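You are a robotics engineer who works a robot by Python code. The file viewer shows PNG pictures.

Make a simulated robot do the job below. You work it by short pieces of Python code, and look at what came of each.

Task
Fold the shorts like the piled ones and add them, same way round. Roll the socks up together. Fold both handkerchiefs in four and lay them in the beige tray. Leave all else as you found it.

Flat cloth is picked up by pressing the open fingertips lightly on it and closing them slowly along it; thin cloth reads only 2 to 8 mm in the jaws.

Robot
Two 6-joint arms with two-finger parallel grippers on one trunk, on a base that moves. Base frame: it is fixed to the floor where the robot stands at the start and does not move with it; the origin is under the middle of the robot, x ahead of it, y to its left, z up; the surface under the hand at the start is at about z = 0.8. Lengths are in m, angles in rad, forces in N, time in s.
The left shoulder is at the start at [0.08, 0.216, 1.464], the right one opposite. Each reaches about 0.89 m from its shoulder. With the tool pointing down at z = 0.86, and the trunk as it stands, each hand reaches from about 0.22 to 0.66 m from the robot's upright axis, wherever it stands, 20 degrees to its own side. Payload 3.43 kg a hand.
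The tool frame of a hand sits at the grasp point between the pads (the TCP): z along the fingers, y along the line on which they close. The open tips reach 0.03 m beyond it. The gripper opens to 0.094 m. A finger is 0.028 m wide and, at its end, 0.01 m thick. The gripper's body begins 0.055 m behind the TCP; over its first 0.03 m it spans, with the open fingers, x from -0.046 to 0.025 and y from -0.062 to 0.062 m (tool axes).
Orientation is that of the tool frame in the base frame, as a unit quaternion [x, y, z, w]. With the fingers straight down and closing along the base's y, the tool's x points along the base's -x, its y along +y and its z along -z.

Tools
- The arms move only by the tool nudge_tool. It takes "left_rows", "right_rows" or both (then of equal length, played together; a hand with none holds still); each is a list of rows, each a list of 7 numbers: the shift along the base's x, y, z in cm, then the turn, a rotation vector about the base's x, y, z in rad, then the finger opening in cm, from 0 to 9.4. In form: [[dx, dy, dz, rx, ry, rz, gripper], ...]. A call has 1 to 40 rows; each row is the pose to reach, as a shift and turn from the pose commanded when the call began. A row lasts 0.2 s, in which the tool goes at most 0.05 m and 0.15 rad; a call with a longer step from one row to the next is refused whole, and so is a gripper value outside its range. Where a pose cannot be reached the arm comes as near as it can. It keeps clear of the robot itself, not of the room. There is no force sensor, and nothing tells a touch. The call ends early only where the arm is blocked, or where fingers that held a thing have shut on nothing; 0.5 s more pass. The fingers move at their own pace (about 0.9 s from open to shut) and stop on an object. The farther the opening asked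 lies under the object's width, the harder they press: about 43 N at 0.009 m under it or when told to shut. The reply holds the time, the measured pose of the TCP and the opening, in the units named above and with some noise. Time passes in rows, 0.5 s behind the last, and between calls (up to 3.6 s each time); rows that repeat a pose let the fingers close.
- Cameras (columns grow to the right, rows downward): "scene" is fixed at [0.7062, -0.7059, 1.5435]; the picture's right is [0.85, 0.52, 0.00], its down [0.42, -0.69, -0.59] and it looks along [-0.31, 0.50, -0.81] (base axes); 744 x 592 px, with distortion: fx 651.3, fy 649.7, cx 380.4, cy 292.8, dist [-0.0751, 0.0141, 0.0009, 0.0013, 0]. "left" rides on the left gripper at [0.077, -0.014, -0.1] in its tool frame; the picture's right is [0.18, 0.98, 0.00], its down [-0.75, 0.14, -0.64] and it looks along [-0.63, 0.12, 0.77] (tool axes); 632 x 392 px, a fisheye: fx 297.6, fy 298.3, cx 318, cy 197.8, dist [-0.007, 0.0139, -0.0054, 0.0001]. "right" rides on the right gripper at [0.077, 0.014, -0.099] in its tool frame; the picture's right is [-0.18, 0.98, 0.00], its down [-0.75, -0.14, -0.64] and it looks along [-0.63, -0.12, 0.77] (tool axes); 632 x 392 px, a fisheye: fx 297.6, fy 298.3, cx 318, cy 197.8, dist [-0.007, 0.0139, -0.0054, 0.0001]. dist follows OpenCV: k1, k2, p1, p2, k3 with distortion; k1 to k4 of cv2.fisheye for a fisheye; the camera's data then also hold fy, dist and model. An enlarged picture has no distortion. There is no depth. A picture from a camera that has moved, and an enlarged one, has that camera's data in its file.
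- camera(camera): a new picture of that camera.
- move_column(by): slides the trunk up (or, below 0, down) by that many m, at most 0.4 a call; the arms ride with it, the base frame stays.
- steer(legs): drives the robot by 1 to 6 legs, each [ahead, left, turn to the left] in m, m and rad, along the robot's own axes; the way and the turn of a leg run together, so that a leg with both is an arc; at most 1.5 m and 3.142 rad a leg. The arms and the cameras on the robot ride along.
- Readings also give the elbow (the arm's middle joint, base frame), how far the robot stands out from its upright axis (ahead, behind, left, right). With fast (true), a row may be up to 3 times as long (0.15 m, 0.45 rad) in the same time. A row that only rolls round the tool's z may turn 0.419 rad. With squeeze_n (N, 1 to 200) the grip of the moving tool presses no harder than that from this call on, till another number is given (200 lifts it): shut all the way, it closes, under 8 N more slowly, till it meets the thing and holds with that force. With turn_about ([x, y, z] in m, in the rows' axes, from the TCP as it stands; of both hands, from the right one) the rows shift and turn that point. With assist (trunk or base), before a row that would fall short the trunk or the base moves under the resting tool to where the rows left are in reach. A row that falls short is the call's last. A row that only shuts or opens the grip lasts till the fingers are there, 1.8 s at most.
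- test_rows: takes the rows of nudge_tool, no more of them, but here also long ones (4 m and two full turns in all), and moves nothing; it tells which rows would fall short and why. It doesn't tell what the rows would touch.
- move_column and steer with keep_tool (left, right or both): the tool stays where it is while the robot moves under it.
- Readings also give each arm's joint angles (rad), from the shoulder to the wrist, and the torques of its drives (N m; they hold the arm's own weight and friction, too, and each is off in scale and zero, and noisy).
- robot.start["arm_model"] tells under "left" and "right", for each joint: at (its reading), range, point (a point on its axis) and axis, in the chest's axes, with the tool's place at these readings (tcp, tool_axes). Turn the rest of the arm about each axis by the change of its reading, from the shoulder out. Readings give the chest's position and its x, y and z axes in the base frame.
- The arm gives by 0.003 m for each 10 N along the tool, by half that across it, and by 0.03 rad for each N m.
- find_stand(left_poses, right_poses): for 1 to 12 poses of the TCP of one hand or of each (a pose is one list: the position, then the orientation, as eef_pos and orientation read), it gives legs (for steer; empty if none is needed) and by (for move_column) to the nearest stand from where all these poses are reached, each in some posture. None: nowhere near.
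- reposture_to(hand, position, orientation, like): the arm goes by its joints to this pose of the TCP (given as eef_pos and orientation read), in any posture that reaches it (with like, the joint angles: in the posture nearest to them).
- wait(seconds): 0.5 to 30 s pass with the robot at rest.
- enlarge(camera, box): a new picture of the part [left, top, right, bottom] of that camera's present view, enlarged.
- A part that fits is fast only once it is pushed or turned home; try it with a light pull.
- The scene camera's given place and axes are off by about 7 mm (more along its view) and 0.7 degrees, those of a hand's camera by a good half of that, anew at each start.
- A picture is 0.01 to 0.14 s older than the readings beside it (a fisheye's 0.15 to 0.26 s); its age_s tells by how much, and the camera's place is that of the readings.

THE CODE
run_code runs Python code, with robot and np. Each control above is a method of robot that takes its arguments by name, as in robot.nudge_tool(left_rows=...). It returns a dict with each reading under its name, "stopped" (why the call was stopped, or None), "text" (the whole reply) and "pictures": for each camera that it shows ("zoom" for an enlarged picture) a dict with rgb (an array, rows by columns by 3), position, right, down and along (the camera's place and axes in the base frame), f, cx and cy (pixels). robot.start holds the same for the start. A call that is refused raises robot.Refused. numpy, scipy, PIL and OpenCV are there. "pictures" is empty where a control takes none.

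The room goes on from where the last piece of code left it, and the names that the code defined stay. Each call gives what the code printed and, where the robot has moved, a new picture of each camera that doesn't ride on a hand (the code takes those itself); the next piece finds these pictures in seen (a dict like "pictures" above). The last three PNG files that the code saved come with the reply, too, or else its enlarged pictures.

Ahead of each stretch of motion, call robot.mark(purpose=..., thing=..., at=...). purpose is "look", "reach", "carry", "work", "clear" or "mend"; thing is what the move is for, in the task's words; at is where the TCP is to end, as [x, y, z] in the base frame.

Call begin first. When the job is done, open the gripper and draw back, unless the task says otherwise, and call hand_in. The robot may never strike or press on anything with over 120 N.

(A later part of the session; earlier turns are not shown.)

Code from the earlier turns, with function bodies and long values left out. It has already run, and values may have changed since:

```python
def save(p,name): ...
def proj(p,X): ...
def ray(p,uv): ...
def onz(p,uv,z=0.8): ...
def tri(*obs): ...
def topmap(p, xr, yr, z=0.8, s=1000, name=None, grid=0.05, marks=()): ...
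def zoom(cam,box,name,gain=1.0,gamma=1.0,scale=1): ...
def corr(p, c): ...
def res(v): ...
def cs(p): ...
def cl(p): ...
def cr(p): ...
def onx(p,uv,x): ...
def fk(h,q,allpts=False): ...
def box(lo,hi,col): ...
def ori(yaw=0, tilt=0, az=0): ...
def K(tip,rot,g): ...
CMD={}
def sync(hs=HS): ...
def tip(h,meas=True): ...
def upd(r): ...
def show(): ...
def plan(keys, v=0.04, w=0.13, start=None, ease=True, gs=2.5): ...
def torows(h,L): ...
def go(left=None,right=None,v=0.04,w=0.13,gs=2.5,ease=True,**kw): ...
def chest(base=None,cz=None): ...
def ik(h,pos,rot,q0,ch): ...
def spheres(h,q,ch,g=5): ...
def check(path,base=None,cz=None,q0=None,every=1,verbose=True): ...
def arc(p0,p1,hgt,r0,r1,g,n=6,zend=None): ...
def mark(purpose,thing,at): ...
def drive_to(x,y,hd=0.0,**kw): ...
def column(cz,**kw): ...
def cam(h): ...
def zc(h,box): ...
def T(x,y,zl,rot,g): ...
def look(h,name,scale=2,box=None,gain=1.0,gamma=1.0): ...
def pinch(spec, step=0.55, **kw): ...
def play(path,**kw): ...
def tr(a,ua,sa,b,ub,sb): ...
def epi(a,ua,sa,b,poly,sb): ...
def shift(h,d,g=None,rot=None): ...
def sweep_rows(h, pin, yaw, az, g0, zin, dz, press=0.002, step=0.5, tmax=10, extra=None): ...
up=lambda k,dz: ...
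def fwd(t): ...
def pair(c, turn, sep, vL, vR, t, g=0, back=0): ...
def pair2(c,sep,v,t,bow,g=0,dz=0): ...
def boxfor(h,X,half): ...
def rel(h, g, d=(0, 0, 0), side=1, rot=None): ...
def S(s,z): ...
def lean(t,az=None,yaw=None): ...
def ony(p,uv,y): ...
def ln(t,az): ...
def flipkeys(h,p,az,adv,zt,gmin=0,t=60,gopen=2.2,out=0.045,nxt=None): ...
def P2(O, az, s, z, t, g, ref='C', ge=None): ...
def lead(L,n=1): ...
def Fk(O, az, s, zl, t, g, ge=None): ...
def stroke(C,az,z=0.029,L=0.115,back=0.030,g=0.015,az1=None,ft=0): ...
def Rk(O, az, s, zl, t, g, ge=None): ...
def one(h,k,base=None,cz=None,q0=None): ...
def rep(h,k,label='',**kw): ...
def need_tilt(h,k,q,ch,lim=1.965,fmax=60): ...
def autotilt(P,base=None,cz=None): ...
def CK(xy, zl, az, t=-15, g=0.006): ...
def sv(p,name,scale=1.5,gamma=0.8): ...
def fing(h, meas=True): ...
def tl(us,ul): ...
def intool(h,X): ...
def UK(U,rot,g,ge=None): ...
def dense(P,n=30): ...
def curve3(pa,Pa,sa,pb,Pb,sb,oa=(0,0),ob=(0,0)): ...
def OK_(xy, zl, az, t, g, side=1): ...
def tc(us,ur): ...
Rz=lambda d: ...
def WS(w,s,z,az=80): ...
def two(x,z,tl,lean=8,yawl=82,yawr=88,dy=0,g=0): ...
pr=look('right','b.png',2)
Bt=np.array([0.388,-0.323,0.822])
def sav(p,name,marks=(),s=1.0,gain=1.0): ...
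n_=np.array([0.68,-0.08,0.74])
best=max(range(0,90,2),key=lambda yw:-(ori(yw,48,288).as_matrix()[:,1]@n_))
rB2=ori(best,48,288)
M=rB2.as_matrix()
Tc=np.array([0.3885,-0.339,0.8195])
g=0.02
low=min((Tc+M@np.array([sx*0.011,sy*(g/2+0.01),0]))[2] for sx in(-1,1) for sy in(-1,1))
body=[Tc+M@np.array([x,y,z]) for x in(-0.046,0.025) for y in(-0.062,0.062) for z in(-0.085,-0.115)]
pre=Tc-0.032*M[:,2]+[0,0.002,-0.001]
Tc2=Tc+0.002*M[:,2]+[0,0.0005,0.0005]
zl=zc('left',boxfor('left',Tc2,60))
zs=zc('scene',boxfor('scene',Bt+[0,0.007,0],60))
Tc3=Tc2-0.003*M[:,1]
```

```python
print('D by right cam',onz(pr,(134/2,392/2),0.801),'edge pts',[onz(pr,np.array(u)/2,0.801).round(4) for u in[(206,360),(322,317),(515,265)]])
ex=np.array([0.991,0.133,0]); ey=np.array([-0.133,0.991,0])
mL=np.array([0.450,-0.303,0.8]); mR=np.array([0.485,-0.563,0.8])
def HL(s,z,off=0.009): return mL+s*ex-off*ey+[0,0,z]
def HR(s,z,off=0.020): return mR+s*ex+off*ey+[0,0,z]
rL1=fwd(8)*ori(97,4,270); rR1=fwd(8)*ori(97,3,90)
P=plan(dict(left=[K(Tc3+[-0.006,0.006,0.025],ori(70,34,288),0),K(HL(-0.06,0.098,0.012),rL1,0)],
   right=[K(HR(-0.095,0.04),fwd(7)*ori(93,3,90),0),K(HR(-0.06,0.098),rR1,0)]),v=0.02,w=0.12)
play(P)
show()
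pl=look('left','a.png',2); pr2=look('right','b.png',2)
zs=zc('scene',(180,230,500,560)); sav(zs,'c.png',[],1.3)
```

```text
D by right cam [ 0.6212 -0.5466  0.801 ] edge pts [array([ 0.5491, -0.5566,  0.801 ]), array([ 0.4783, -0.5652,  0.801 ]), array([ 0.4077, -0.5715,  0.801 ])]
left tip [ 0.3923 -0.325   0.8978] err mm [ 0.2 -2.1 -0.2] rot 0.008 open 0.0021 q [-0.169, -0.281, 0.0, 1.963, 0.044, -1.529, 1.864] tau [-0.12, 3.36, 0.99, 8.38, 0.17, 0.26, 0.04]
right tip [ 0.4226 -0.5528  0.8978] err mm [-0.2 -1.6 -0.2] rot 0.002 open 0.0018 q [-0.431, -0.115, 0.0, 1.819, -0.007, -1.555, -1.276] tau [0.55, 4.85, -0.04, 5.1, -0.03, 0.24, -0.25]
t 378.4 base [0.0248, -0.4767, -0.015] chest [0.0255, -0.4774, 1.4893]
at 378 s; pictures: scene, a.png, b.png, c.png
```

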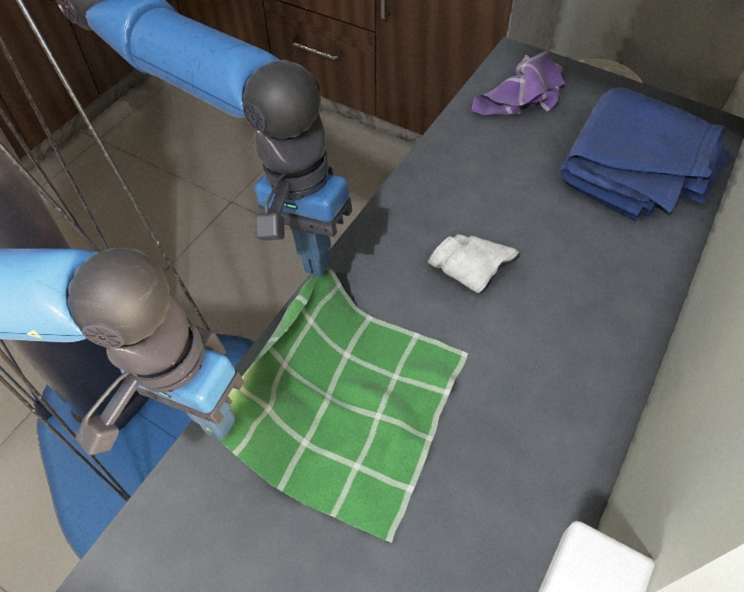

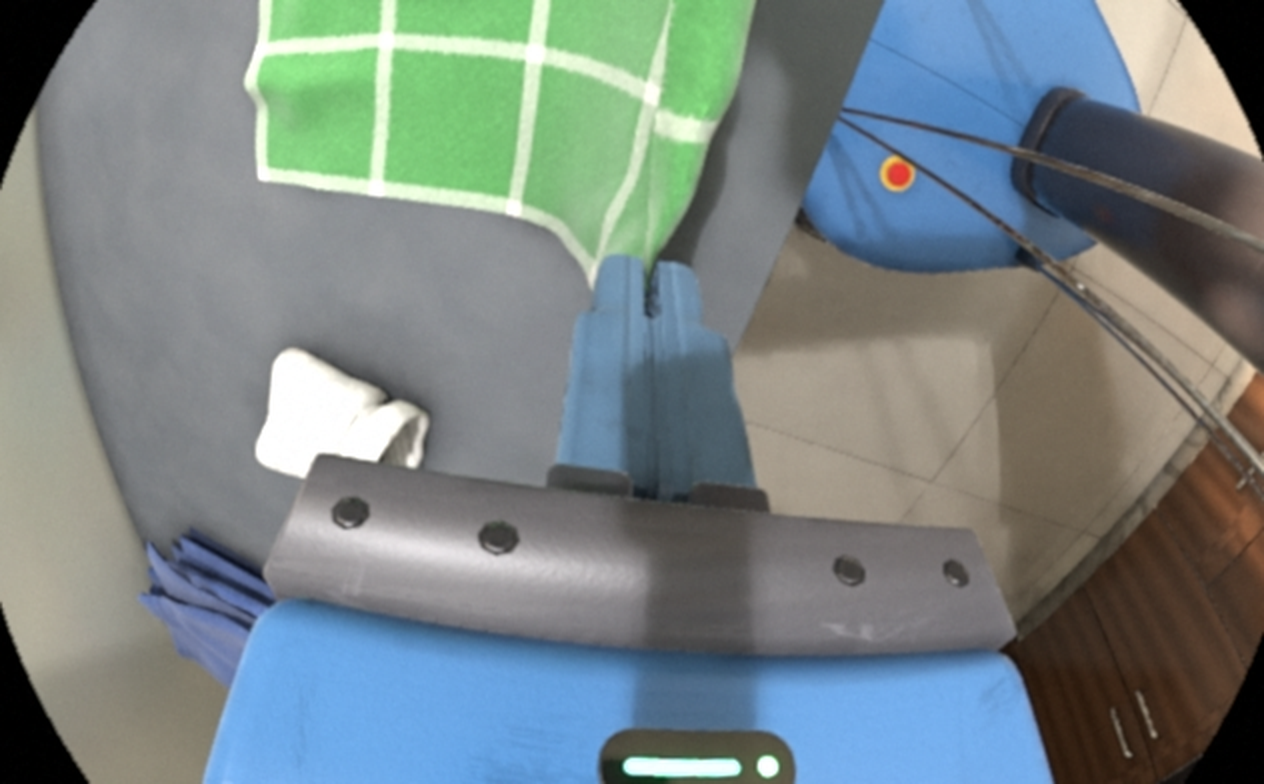

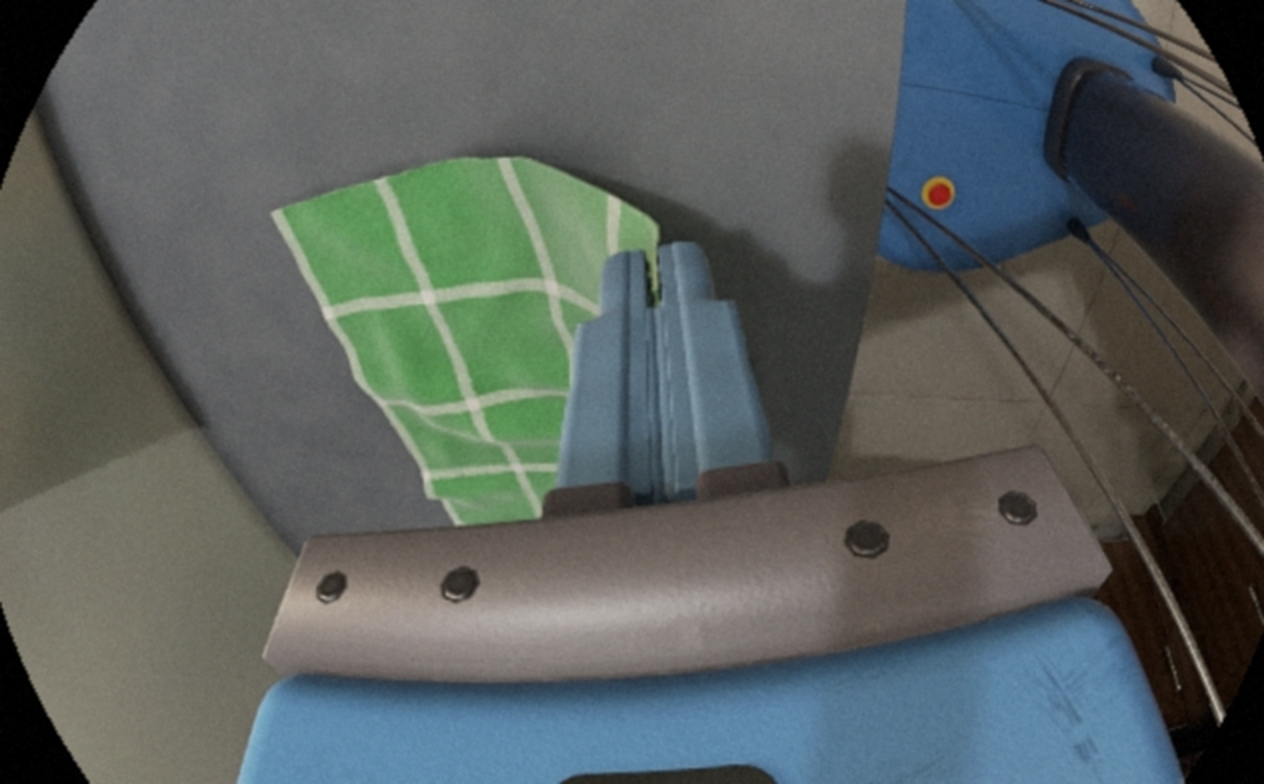

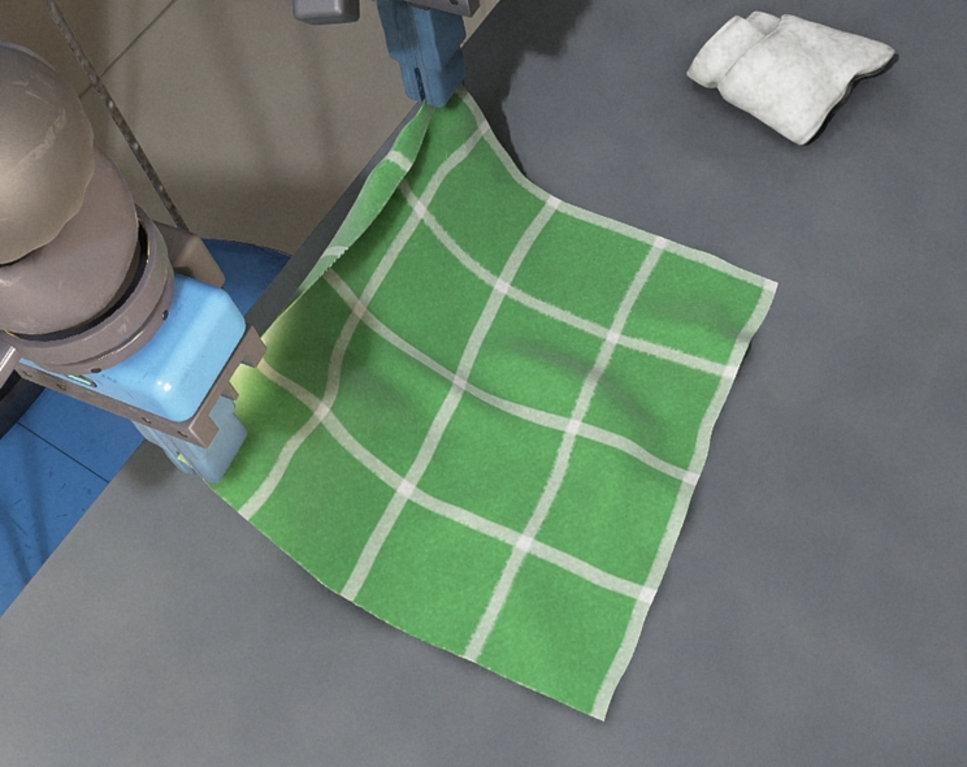

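```python
def P2(p,u,s=2,z=0.801): return onz(p,np.array(u)/s,z)
Lp={k:P2(pl,u) for k,u in dict(O=(259,180),e3=(377,195),e2=(513,214),i31=(386,40),i21=(535,52),f1=(255,50)).items()}
Rp={k:P2(pr2,u) for k,u in dict(D=(272,212),e3=(381,179),e2=(505,157),i33=(428,296),i23=(549,286),f3=(324,315),i32=(474,403),i31=(517,470)).items()}
for k,v in Lp.items(): print('L',k,v.round(4))
for k,v in Rp.items(): print('R',k,v.round(4))
Sp={k:P2(zs,u,1.3) for k,u in dict(O=(777,283),D=(604,720),e3L=(661,236),e2L=(556,197),e3R=(472,660),e2R=(346,597),i31=(613,335),i32=(573,427),i33=(524,543),i21=(501,285),i22=(460,382),i23=(403,488)).items()}
for k,v in Sp.items(): print('S',k,v.round(4))
zl=zc('left',(230,0,430,200)); sav(zl,'a.png',[],1.3)
zs2=zc('scene',(240,250,380,400)); sav(zs2,'b.png',[],1.3)
```

```text
L O [ 0.5866 -0.2842  0.801 ]
L e3 [ 0.5165 -0.2918  0.801 ]
L e2 [ 0.4516 -0.3004  0.801 ]
L i31 [ 0.5242 -0.3609  0.801 ]
L i21 [ 0.4592 -0.3684  0.801 ]
L f1 [ 0.5959 -0.348   0.801 ]
R D [ 0.6209 -0.5476  0.801 ]
R e3 [ 0.5489 -0.5568  0.801 ]
R e2 [ 0.4877 -0.5613  0.801 ]
R i33 [ 0.5421 -0.4927  0.801 ]
R i23 [ 0.4781 -0.4978  0.801 ]
R f3 [ 0.6133 -0.4819  0.801 ]
R i32 [ 0.5352 -0.4201  0.801 ]
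R i31 [ 0.5214 -0.3632  0.801 ]
S O [ 0.5894 -0.2778  0.801 ]
S D [ 0.6262 -0.5386  0.801 ]
S e3L [ 0.5165 -0.2845  0.801 ]
S e2L [ 0.4492 -0.2931  0.801 ]
S e3R [ 0.556  -0.5476  0.801 ]
S e2R [ 0.4842 -0.5542  0.801 ]
S i31 [ 0.5251 -0.3558  0.801 ]
S i32 [ 0.5347 -0.4154  0.801 ]
S i33 [ 0.5464 -0.484   0.801 ]
S i21 [ 0.4536 -0.3612  0.801 ]
S i22 [ 0.4674 -0.4247  0.801 ]
S i23 [ 0.4757 -0.4916  0.801 ]
at 378 s; pictures: a.png, b.png
```

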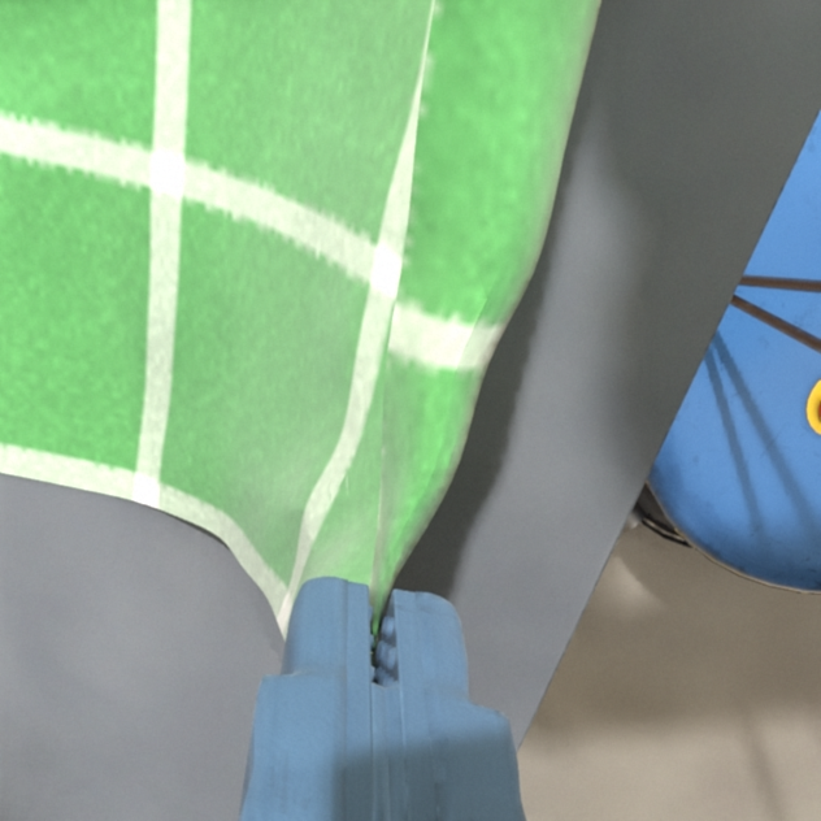

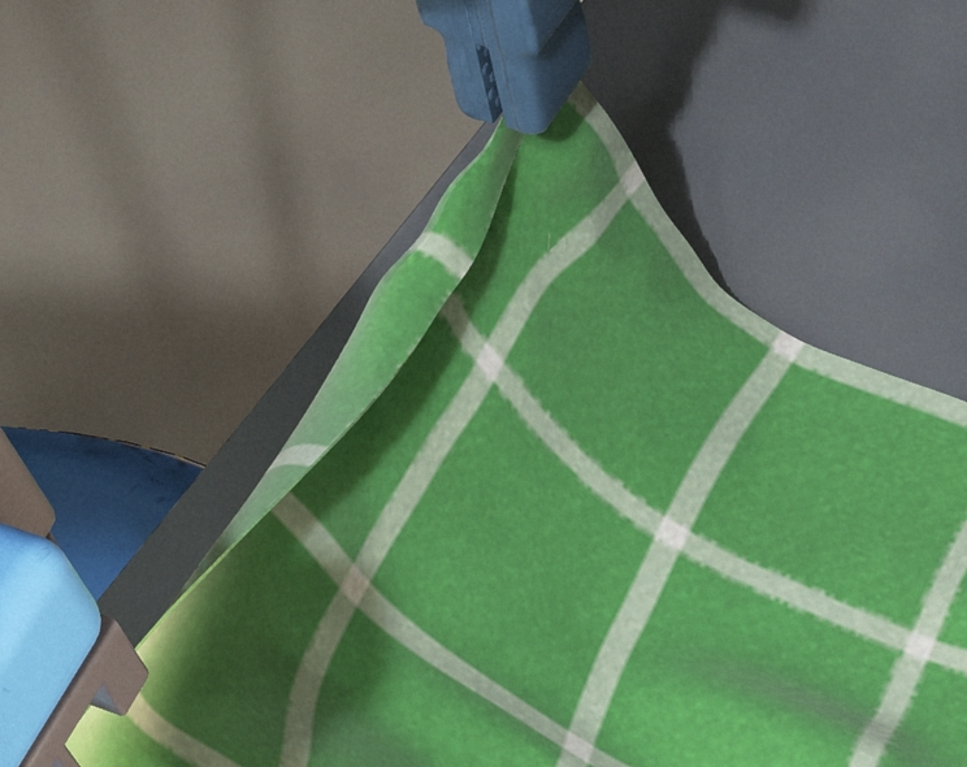

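```python
mark('work','green handkerchief',[0.46,-0.31,0.915])
column(1.39,keep_tool='both')
show()
print(CMD)
```

```text
left tip [ 0.3921 -0.3248  0.8985] err mm [0. 0. 0.] rot 0.000 open 0.0021 q [-0.168, -0.234, 0.0, 2.246, 0.045, -1.857, 1.885] tau [-0.84, 4.72, 0.87, 8.48, 0.11, 0.2, 0.15]
right tip [ 0.4229 -0.5529  0.8983] err mm [0. 0. 0.] rot 0.000 open 0.0018 q [-0.431, -0.066, 0.0, 2.087, -0.007, -1.873, -1.279] tau [0.22, 6.16, -0.12, 4.79, -0.04, 0.24, -0.19]
t 380.4 base [0.0248, -0.4767, -0.015] chest [0.0253, -0.4774, 1.3897]
{'left': (array([ 0.3878, -0.3227,  0.9281]), Rotation.from_matrix(array([[ 0.1113, -0.9835,  0.1426],
                            [-0.99  , -0.1223, -0.0707],
                            [ 0.087 , -0.1333, -0.9873]])), 0.0), 'right': (array([ 0.4188, -0.5545,  0.928 ]), Rotation.from_matrix(array([[ 0.127 , -0.9823,  0.1379],
                            [-0.9912, -0.1206,  0.0538],
                            [-0.0362, -0.1435, -0.989 ]])), 0.0)}
at 380 s; pictures: scene
```

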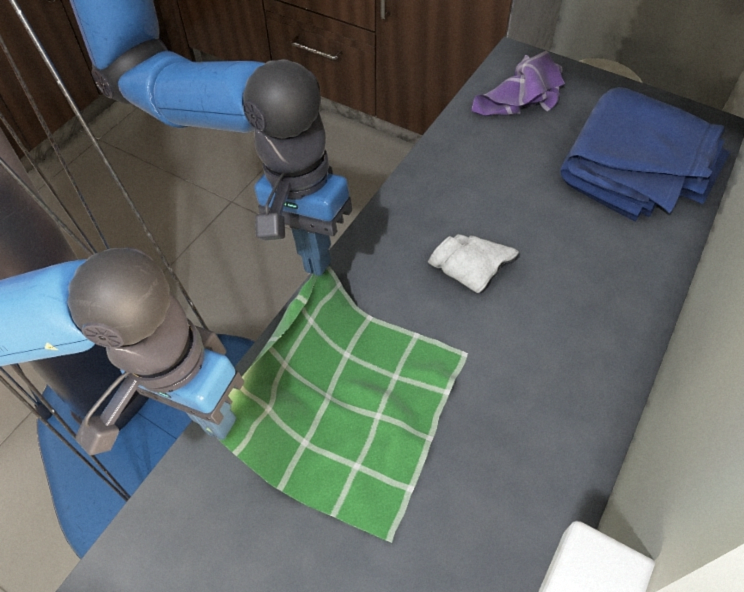

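```python
rL2=fwd(5)*ori(97,3,270); rR2=fwd(5)*ori(97,3,90)
P=plan(dict(left=[K(HL(-0.025,0.113,0.009),rL2,0),K(HL(0.015,0.112,0.008),rL2,0)],
   right=[K(HR(-0.025,0.113,0.010),rR2,0),K(HR(0.015,0.112,0.005),rR2,0)]),v=0.018,w=0.12)
play(P)
show(); print(np.linalg.norm(tip('left')-tip('right')))
pl=look('left','a.png',2); pr2=look('right','b.png',2)
zs=zc('scene',(180,230,500,560)); sav(zs,'c.png',[],1.3)
```

```text
left tip [ 0.4671 -0.3102  0.9116] err mm [ 1.2 -1.3 -0.4] rot 0.009 open 0.0021 q [-0.087, 0.017, 0.0, 2.044, 0.056, -1.972, 1.81] tau [0.6, 7.47, 0.99, 8.13, -1.09, -0.06, 0.12]
right tip [ 0.5    -0.5546  0.9113] err mm [ 0.8  1.5 -0.7] rot 0.002 open 0.0018 q [-0.337, 0.164, 0.0, 1.864, 0.024, -1.929, -1.361] tau [2.07, 8.73, -0.17, 4.9, -1.24, 0.04, -0.19]
t 381.8 base [0.0248, -0.4767, -0.015] chest [0.026, -0.4773, 1.39]
0.2465993442570341
at 382 s; pictures: scene, a.png, b.png, c.png
```

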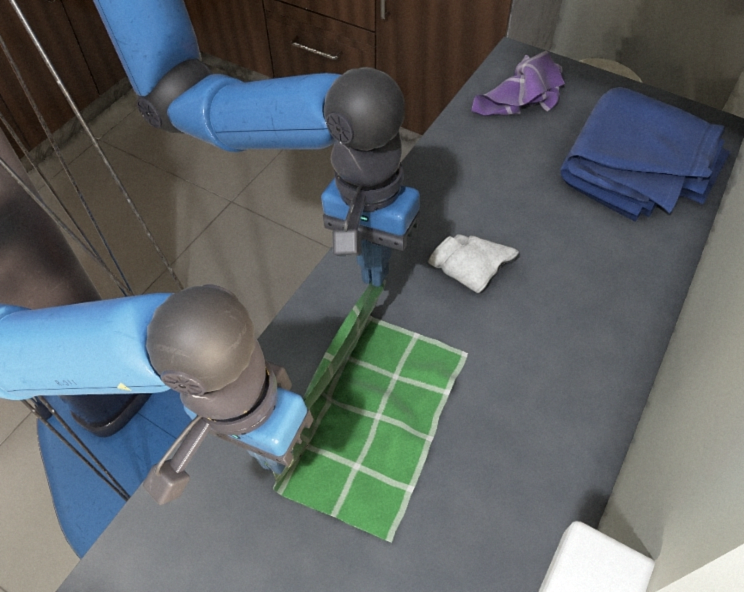

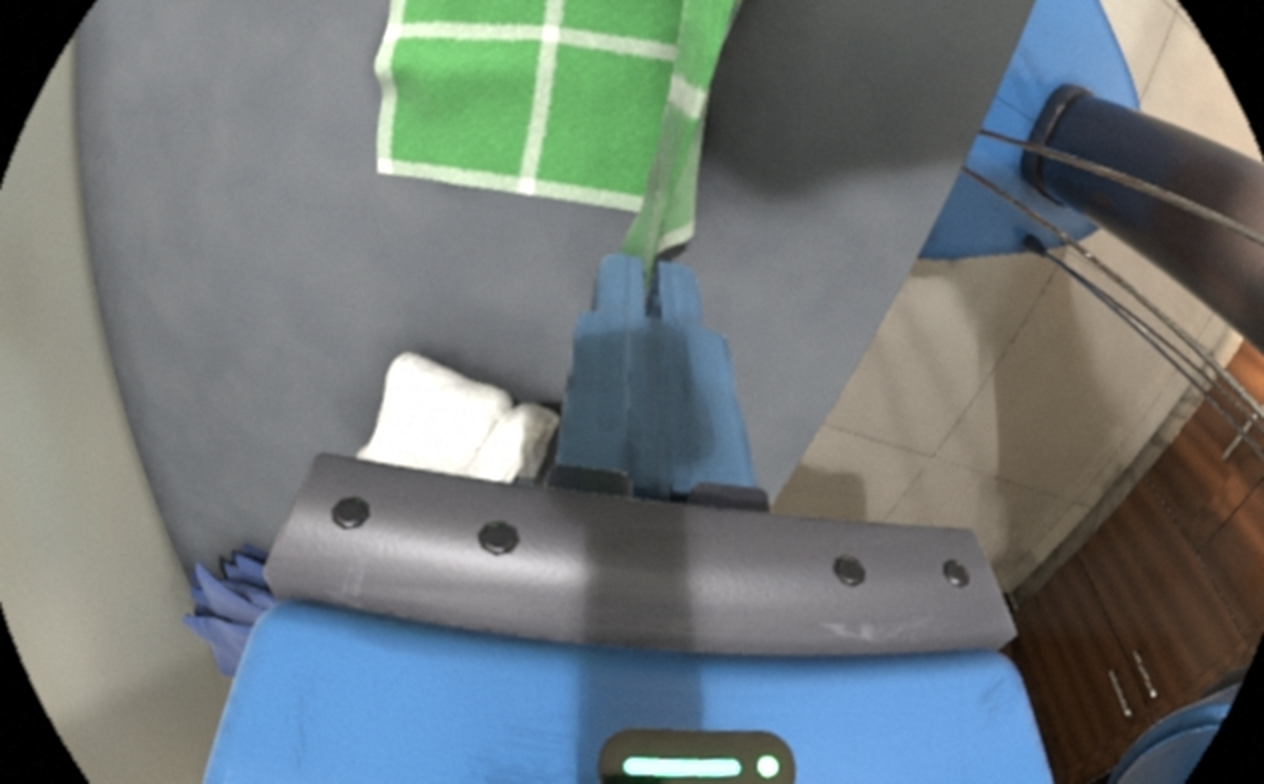

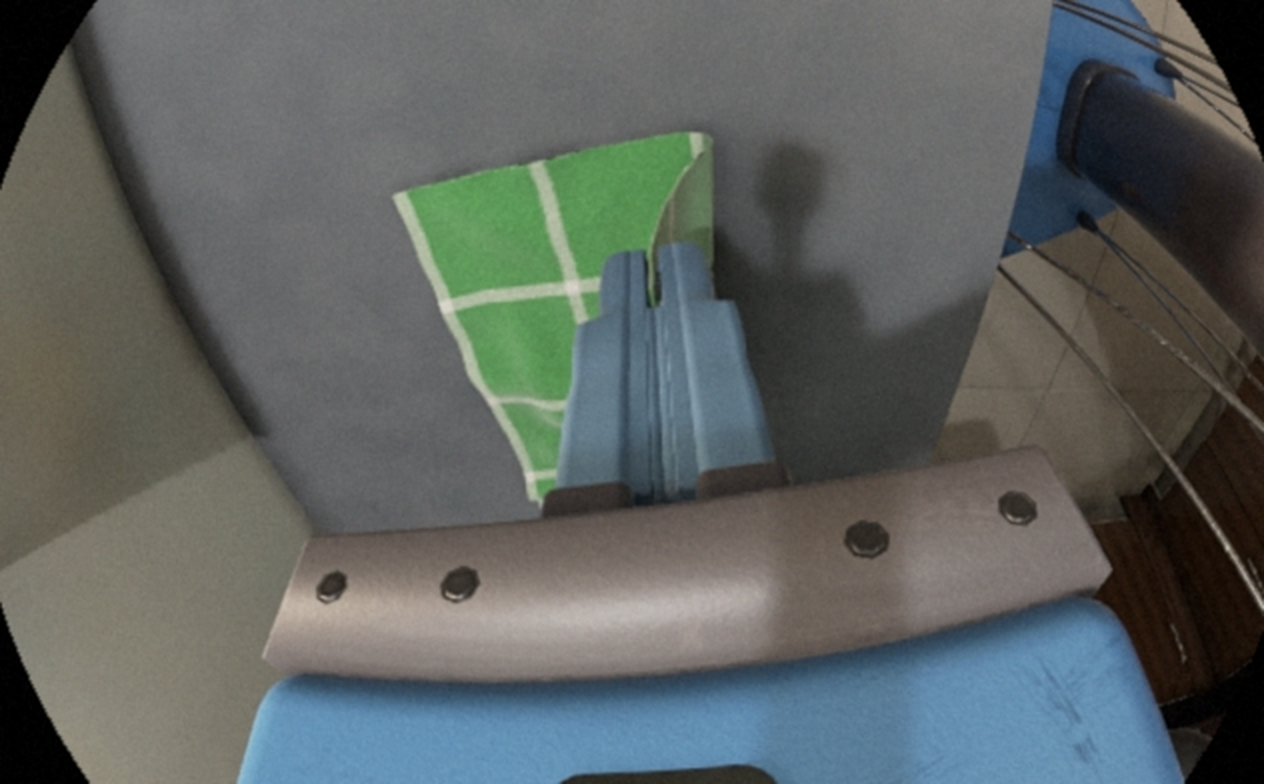

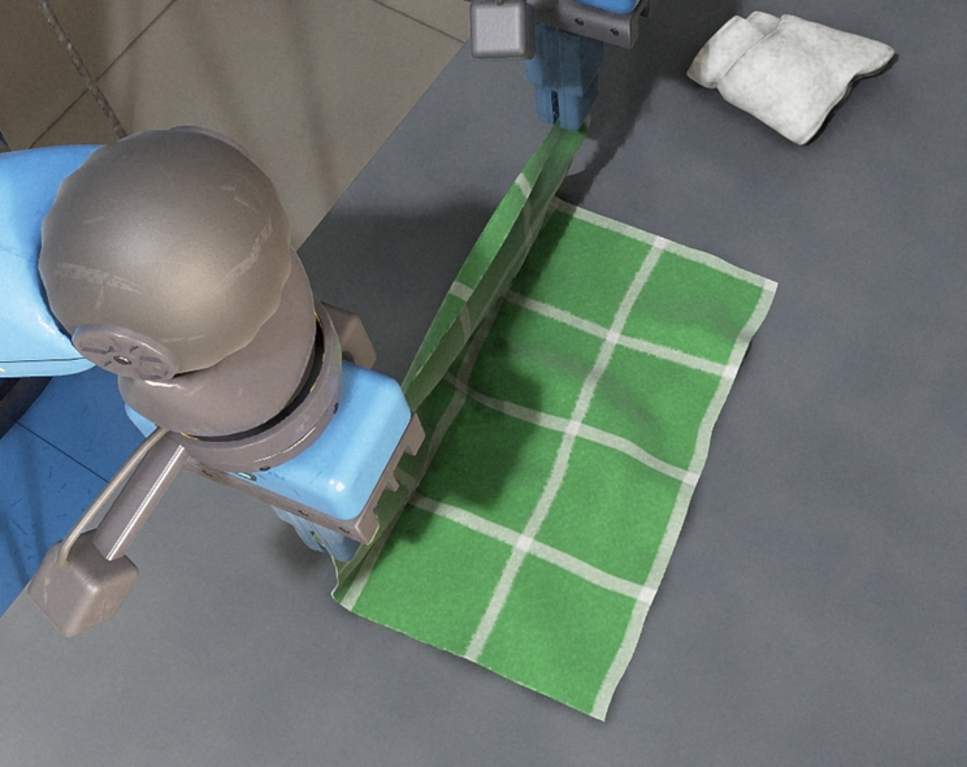

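```python
rL3=fwd(-10)*ori(97,2,270); rR3=fwd(-10)*ori(97,2,90)
rLm=fwd(-3)*ori(97,2,270); rRm=fwd(-3)*ori(97,2,90)
mark('work','green handkerchief',HL(0.121,0.008,0.021))
P=plan(dict(left=[K(HL(0.072,0.068,0.015),rLm,0),K(HL(0.119,0.010,0.021),rL3,0)],
   right=[K(HR(0.068,0.068,0.002),rRm,0),K(HR(0.114,0.010,-0.001),rR3,0)]),v=0.018,w=0.12)
play(P)
show(); print(np.linalg.norm(tip('left')-tip('right')))
pl=look('left','a.png',2); pr2=look('right','b.png',2)
zs=zc('scene',(230,270,550,590)); sav(zs,'c.png',[],1.3)
```

```text
left tip [ 0.5706 -0.308   0.8115] err mm [-0.2 -0.   1.5] rot 0.006 open 0.0027 q [-0.061, 0.443, 0.0, 1.129, 0.049, -1.749, 1.775] tau [-0.68, 15.17, 0.81, 7.9, -0.15, 0.26, 0.17]
right tip [ 0.597  -0.5489  0.8099] err mm [-1.1 -0.  -0.1] rot 0.007 open 0.0018 q [-0.262, 0.625, 0.0, 0.82, 0.075, -1.602, -1.447] tau [0.39, 16.37, -0.26, 4.24, -0.26, -0.16, -0.1]
t 384.8 base [0.0247, -0.4767, -0.015] chest [0.0241, -0.4775, 1.3901]
0.242311479707479
at 385 s; pictures: scene, a.png, b.png, c.png
```

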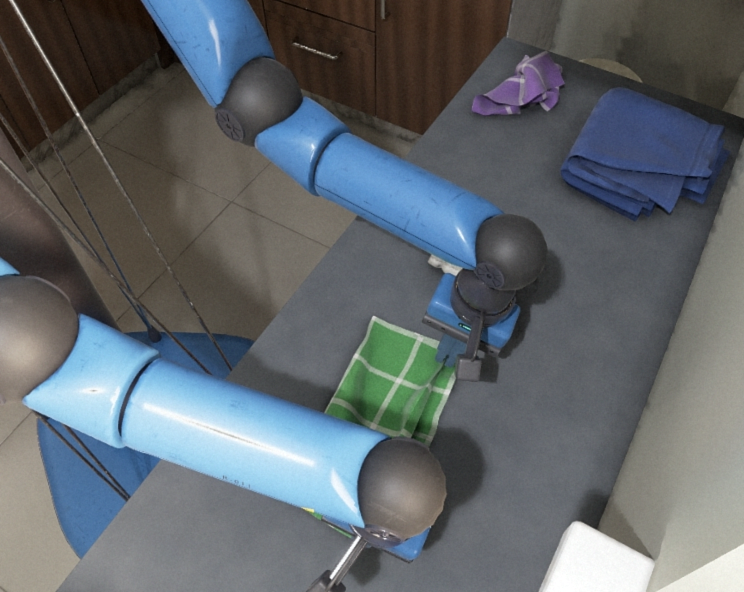

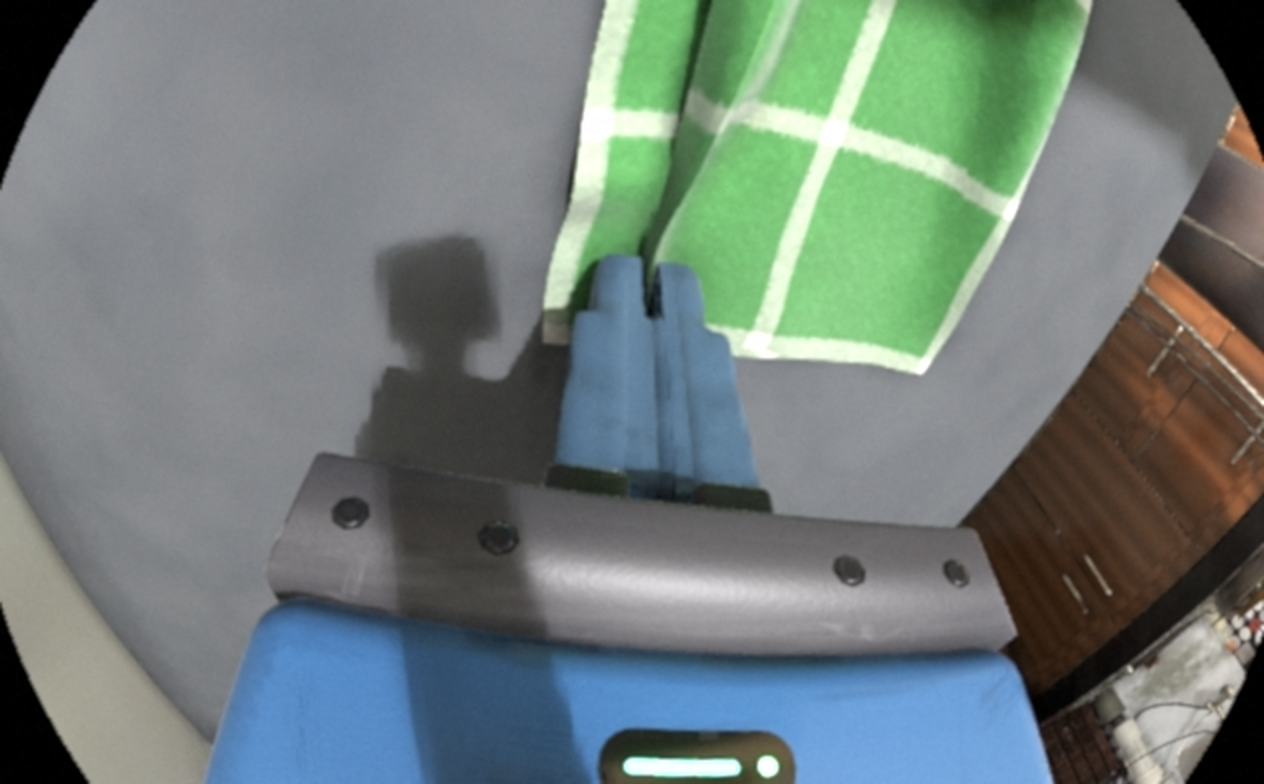

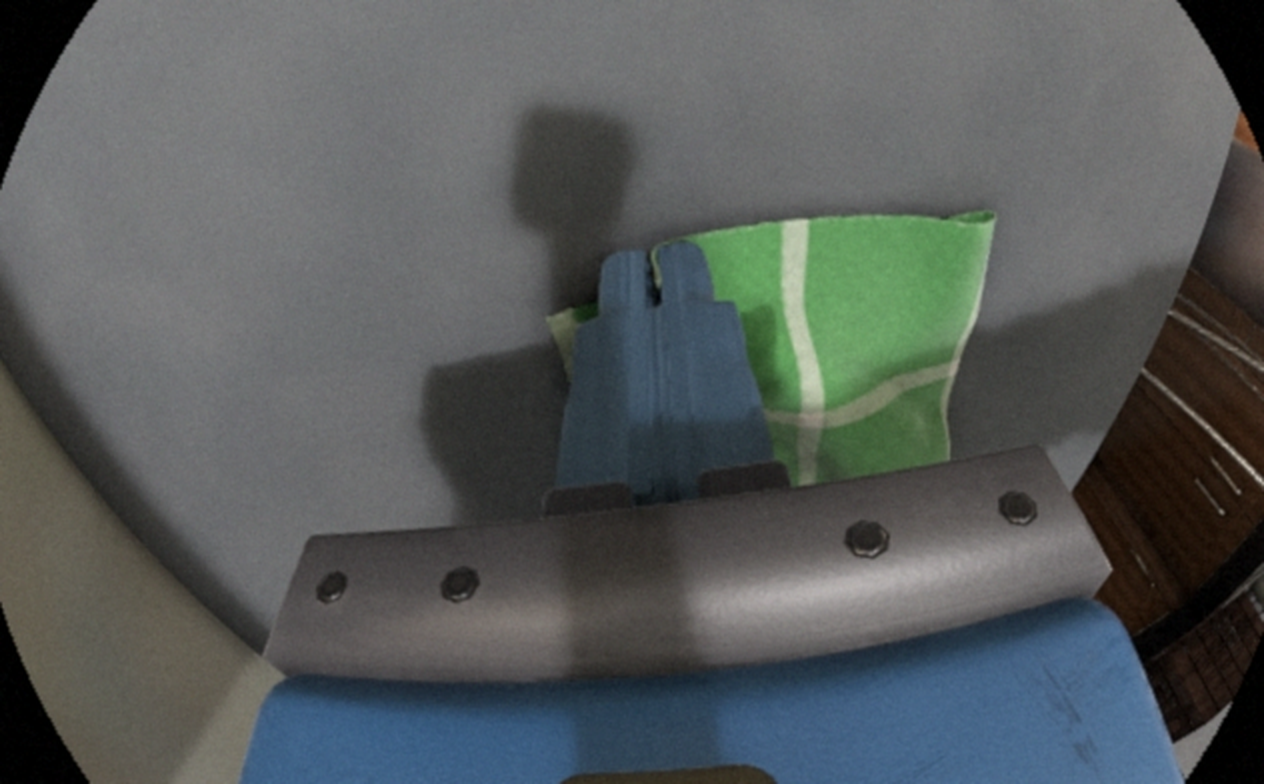

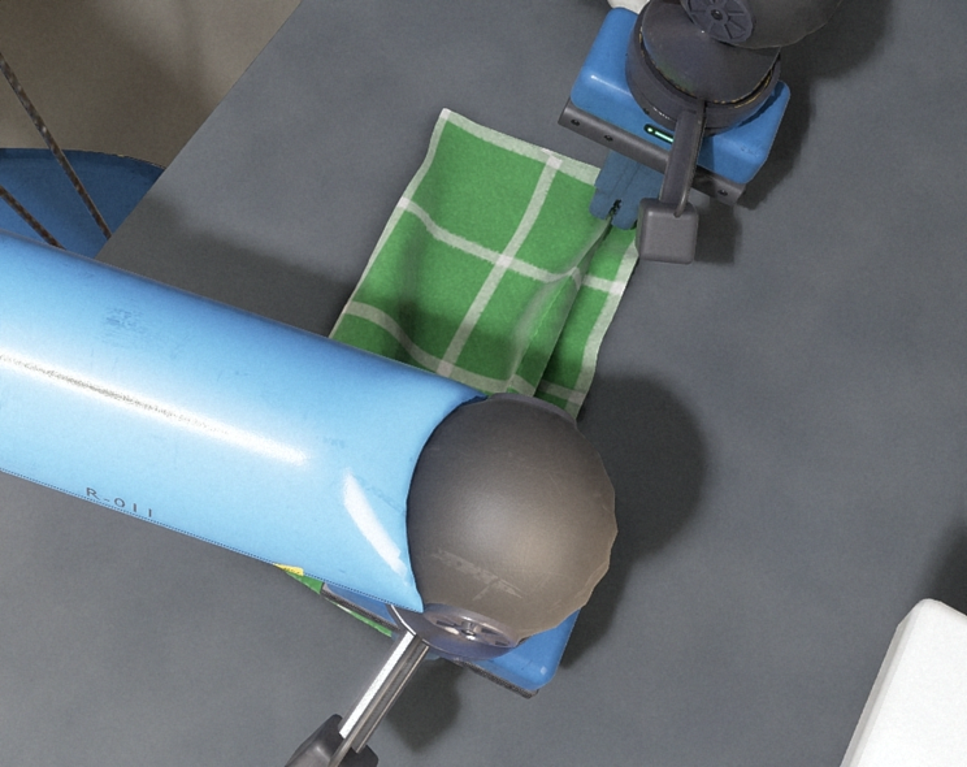

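```python
zl=zc('left',(260,100,480,220)); sav(zl,'a.png',[],1.8,0.9)
zs=zc('scene',(365,305,475,395)); sav(zs,'b.png',[],1.3)
zr=zc('right',(260,90,510,250)); sav(zr,'c.png',[],1.6,1.2)
print(P2(pl,(543,342)),P2(pl,(922,372),z=0.805),P2(pl,(757,356),z=0.805),P2(pr2,(547,317)),P2(pr2,(995,213),z=0.805),P2(pr2,(795,220),z=0.805))
```

```text
[ 0.5894 -0.2846  0.801 ] [ 0.4601 -0.3005  0.805 ] [ 0.5273 -0.2942  0.805 ] [ 0.6193 -0.5454  0.801 ] [ 0.4824 -0.5667  0.805 ] [ 0.5522 -0.5677  0.805 ]
at 385 s; pictures: a.png, b.png, c.png
```

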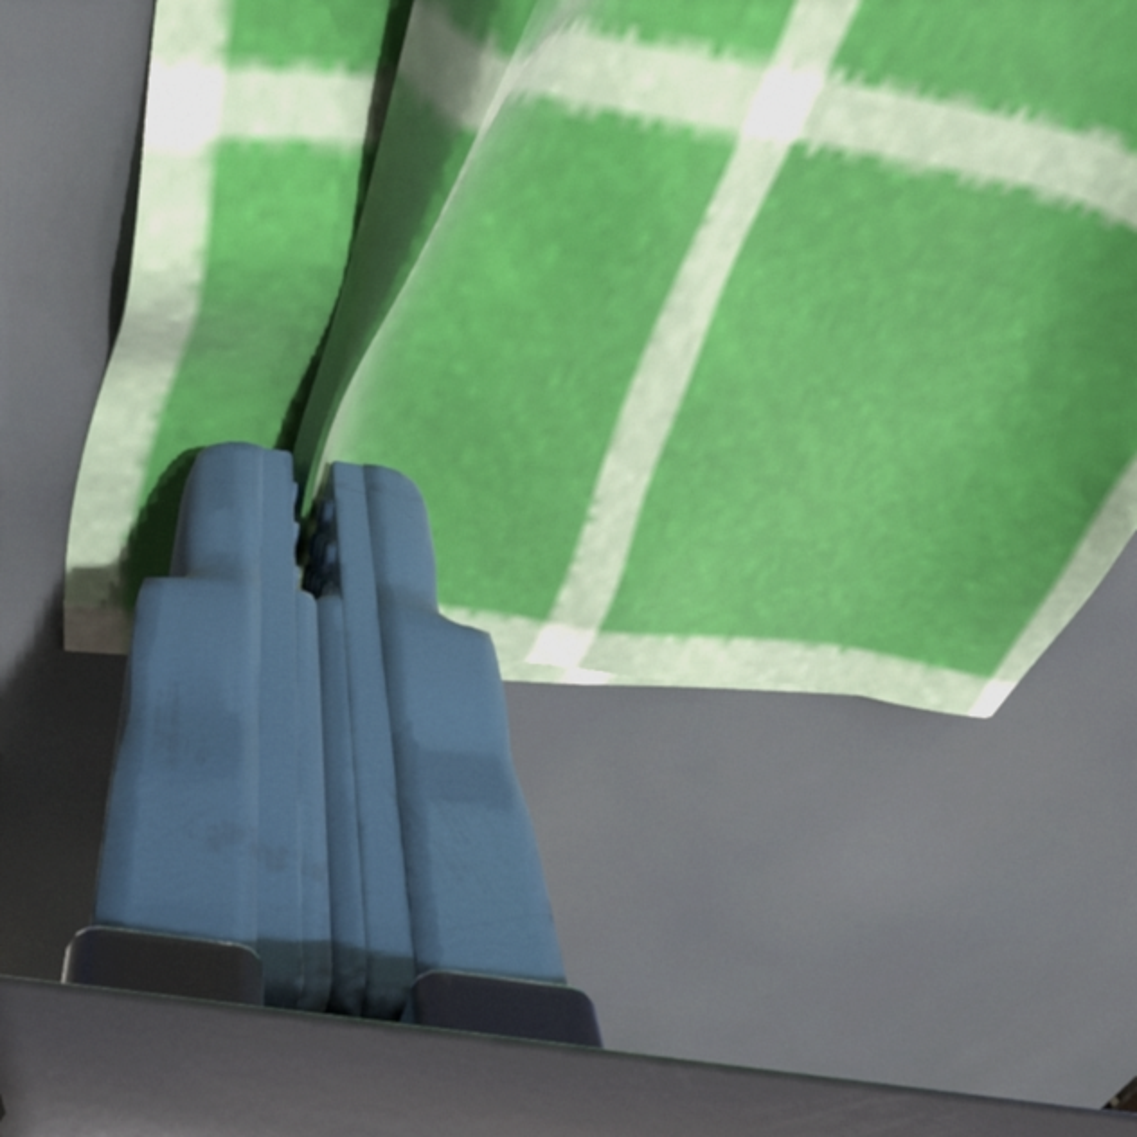

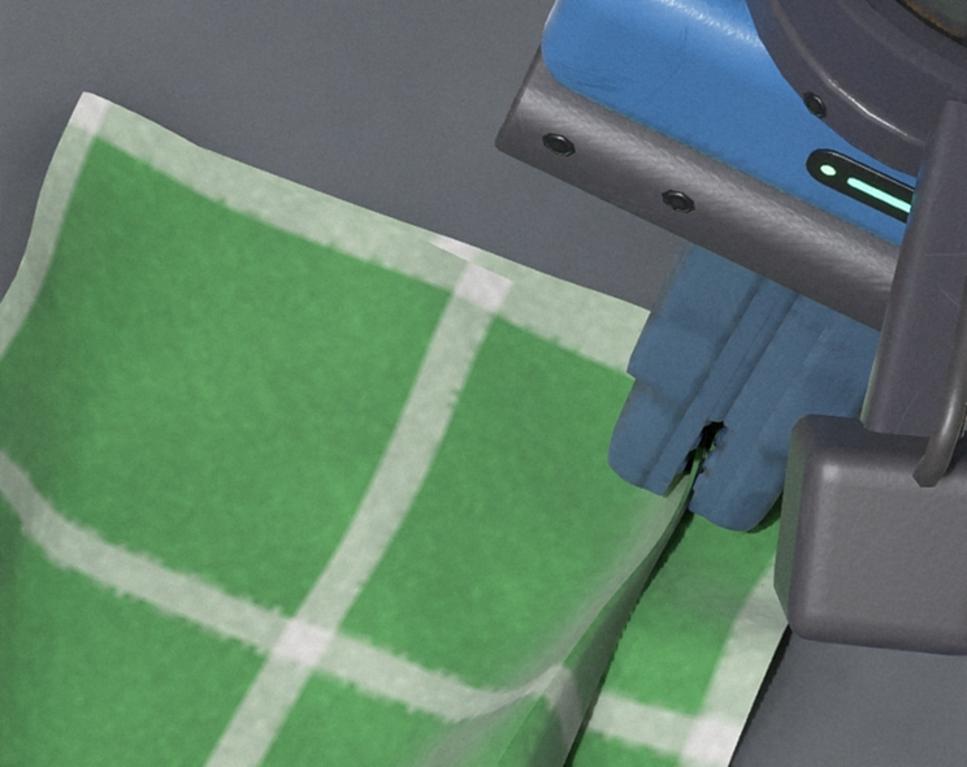

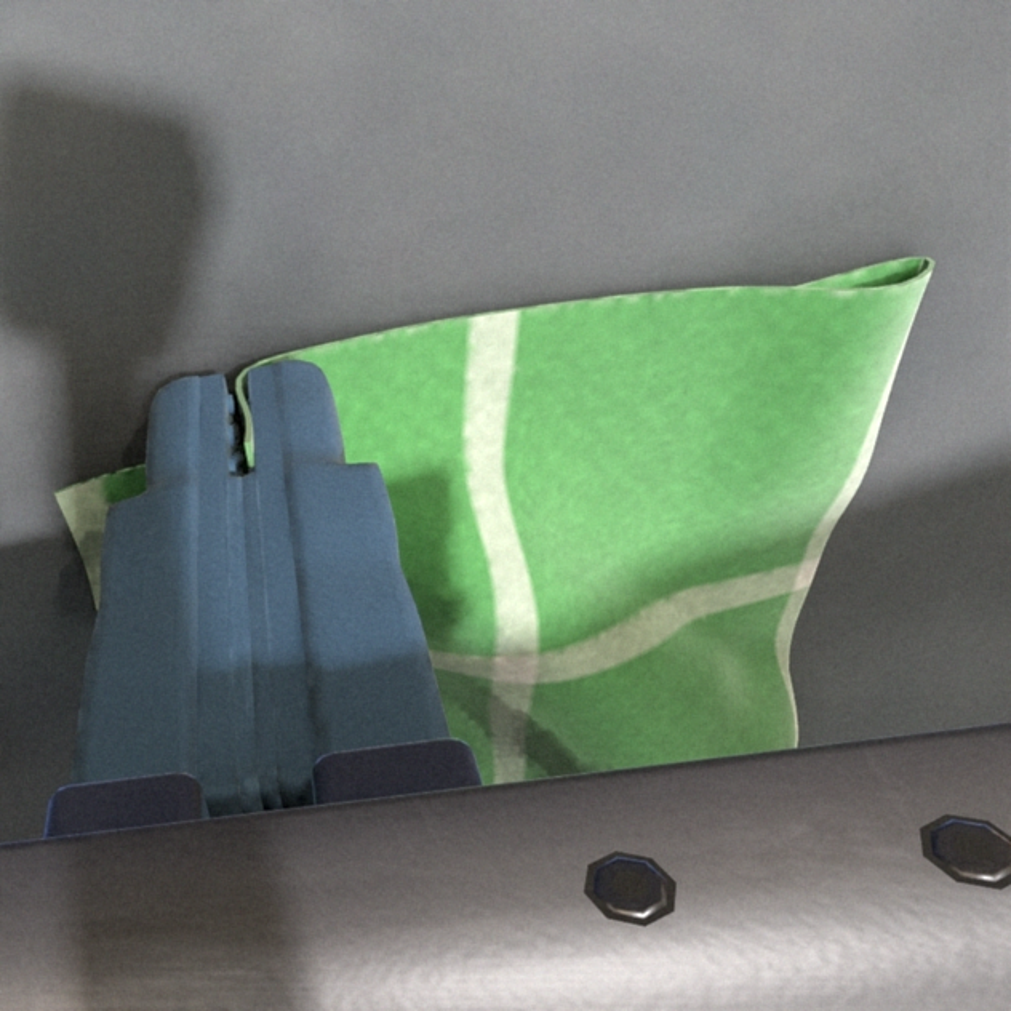

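```python
UL=HL(0.122,0.009,0.023); UR=HR(0.116,0.009,-0.002)
mark('clear','green handkerchief',UL+[0.015,0,0.005])
P=plan(dict(left=[K(UL,rL3,0),UK(UL+[0.001,0,0],rL3,2.4)],right=[K(UR,rR3,0),UK(UR+[0.001,0,0],rR3,2.4)]),v=0.018,gs=0.9)
play(P)
show()
zl=zc('left',(260,60,480,220)); sav(zl,'a.png',[],1.6,0.9)
zr=zc('right',(260,90,510,250)); sav(zr,'b.png',[],1.6,1.2)
```

```text
left tip [ 0.5866 -0.308   0.8068] err mm [-0.   0.1 -0.1] rot 0.007 open 0.0238 q [-0.061, 0.503, 0.0, 1.019, 0.045, -1.698, 1.768] tau [-0.69, 17.2, 0.79, 7.75, 0.03, -0.1, 0.08]
right tip [ 0.613  -0.5481  0.8072] err mm [ 0.  -0.1  0.2] rot 0.004 open 0.0237 q [-0.258, 0.714, 0.0, 0.649, 0.073, -1.524, -1.457] tau [0.0, 16.53, -0.19, 4.49, 0.04, -0.21, -0.14]
t 386.1 base [0.0248, -0.4767, -0.015] chest [0.0251, -0.4775, 1.39]
at 386 s; pictures: scene, a.png, b.png
```

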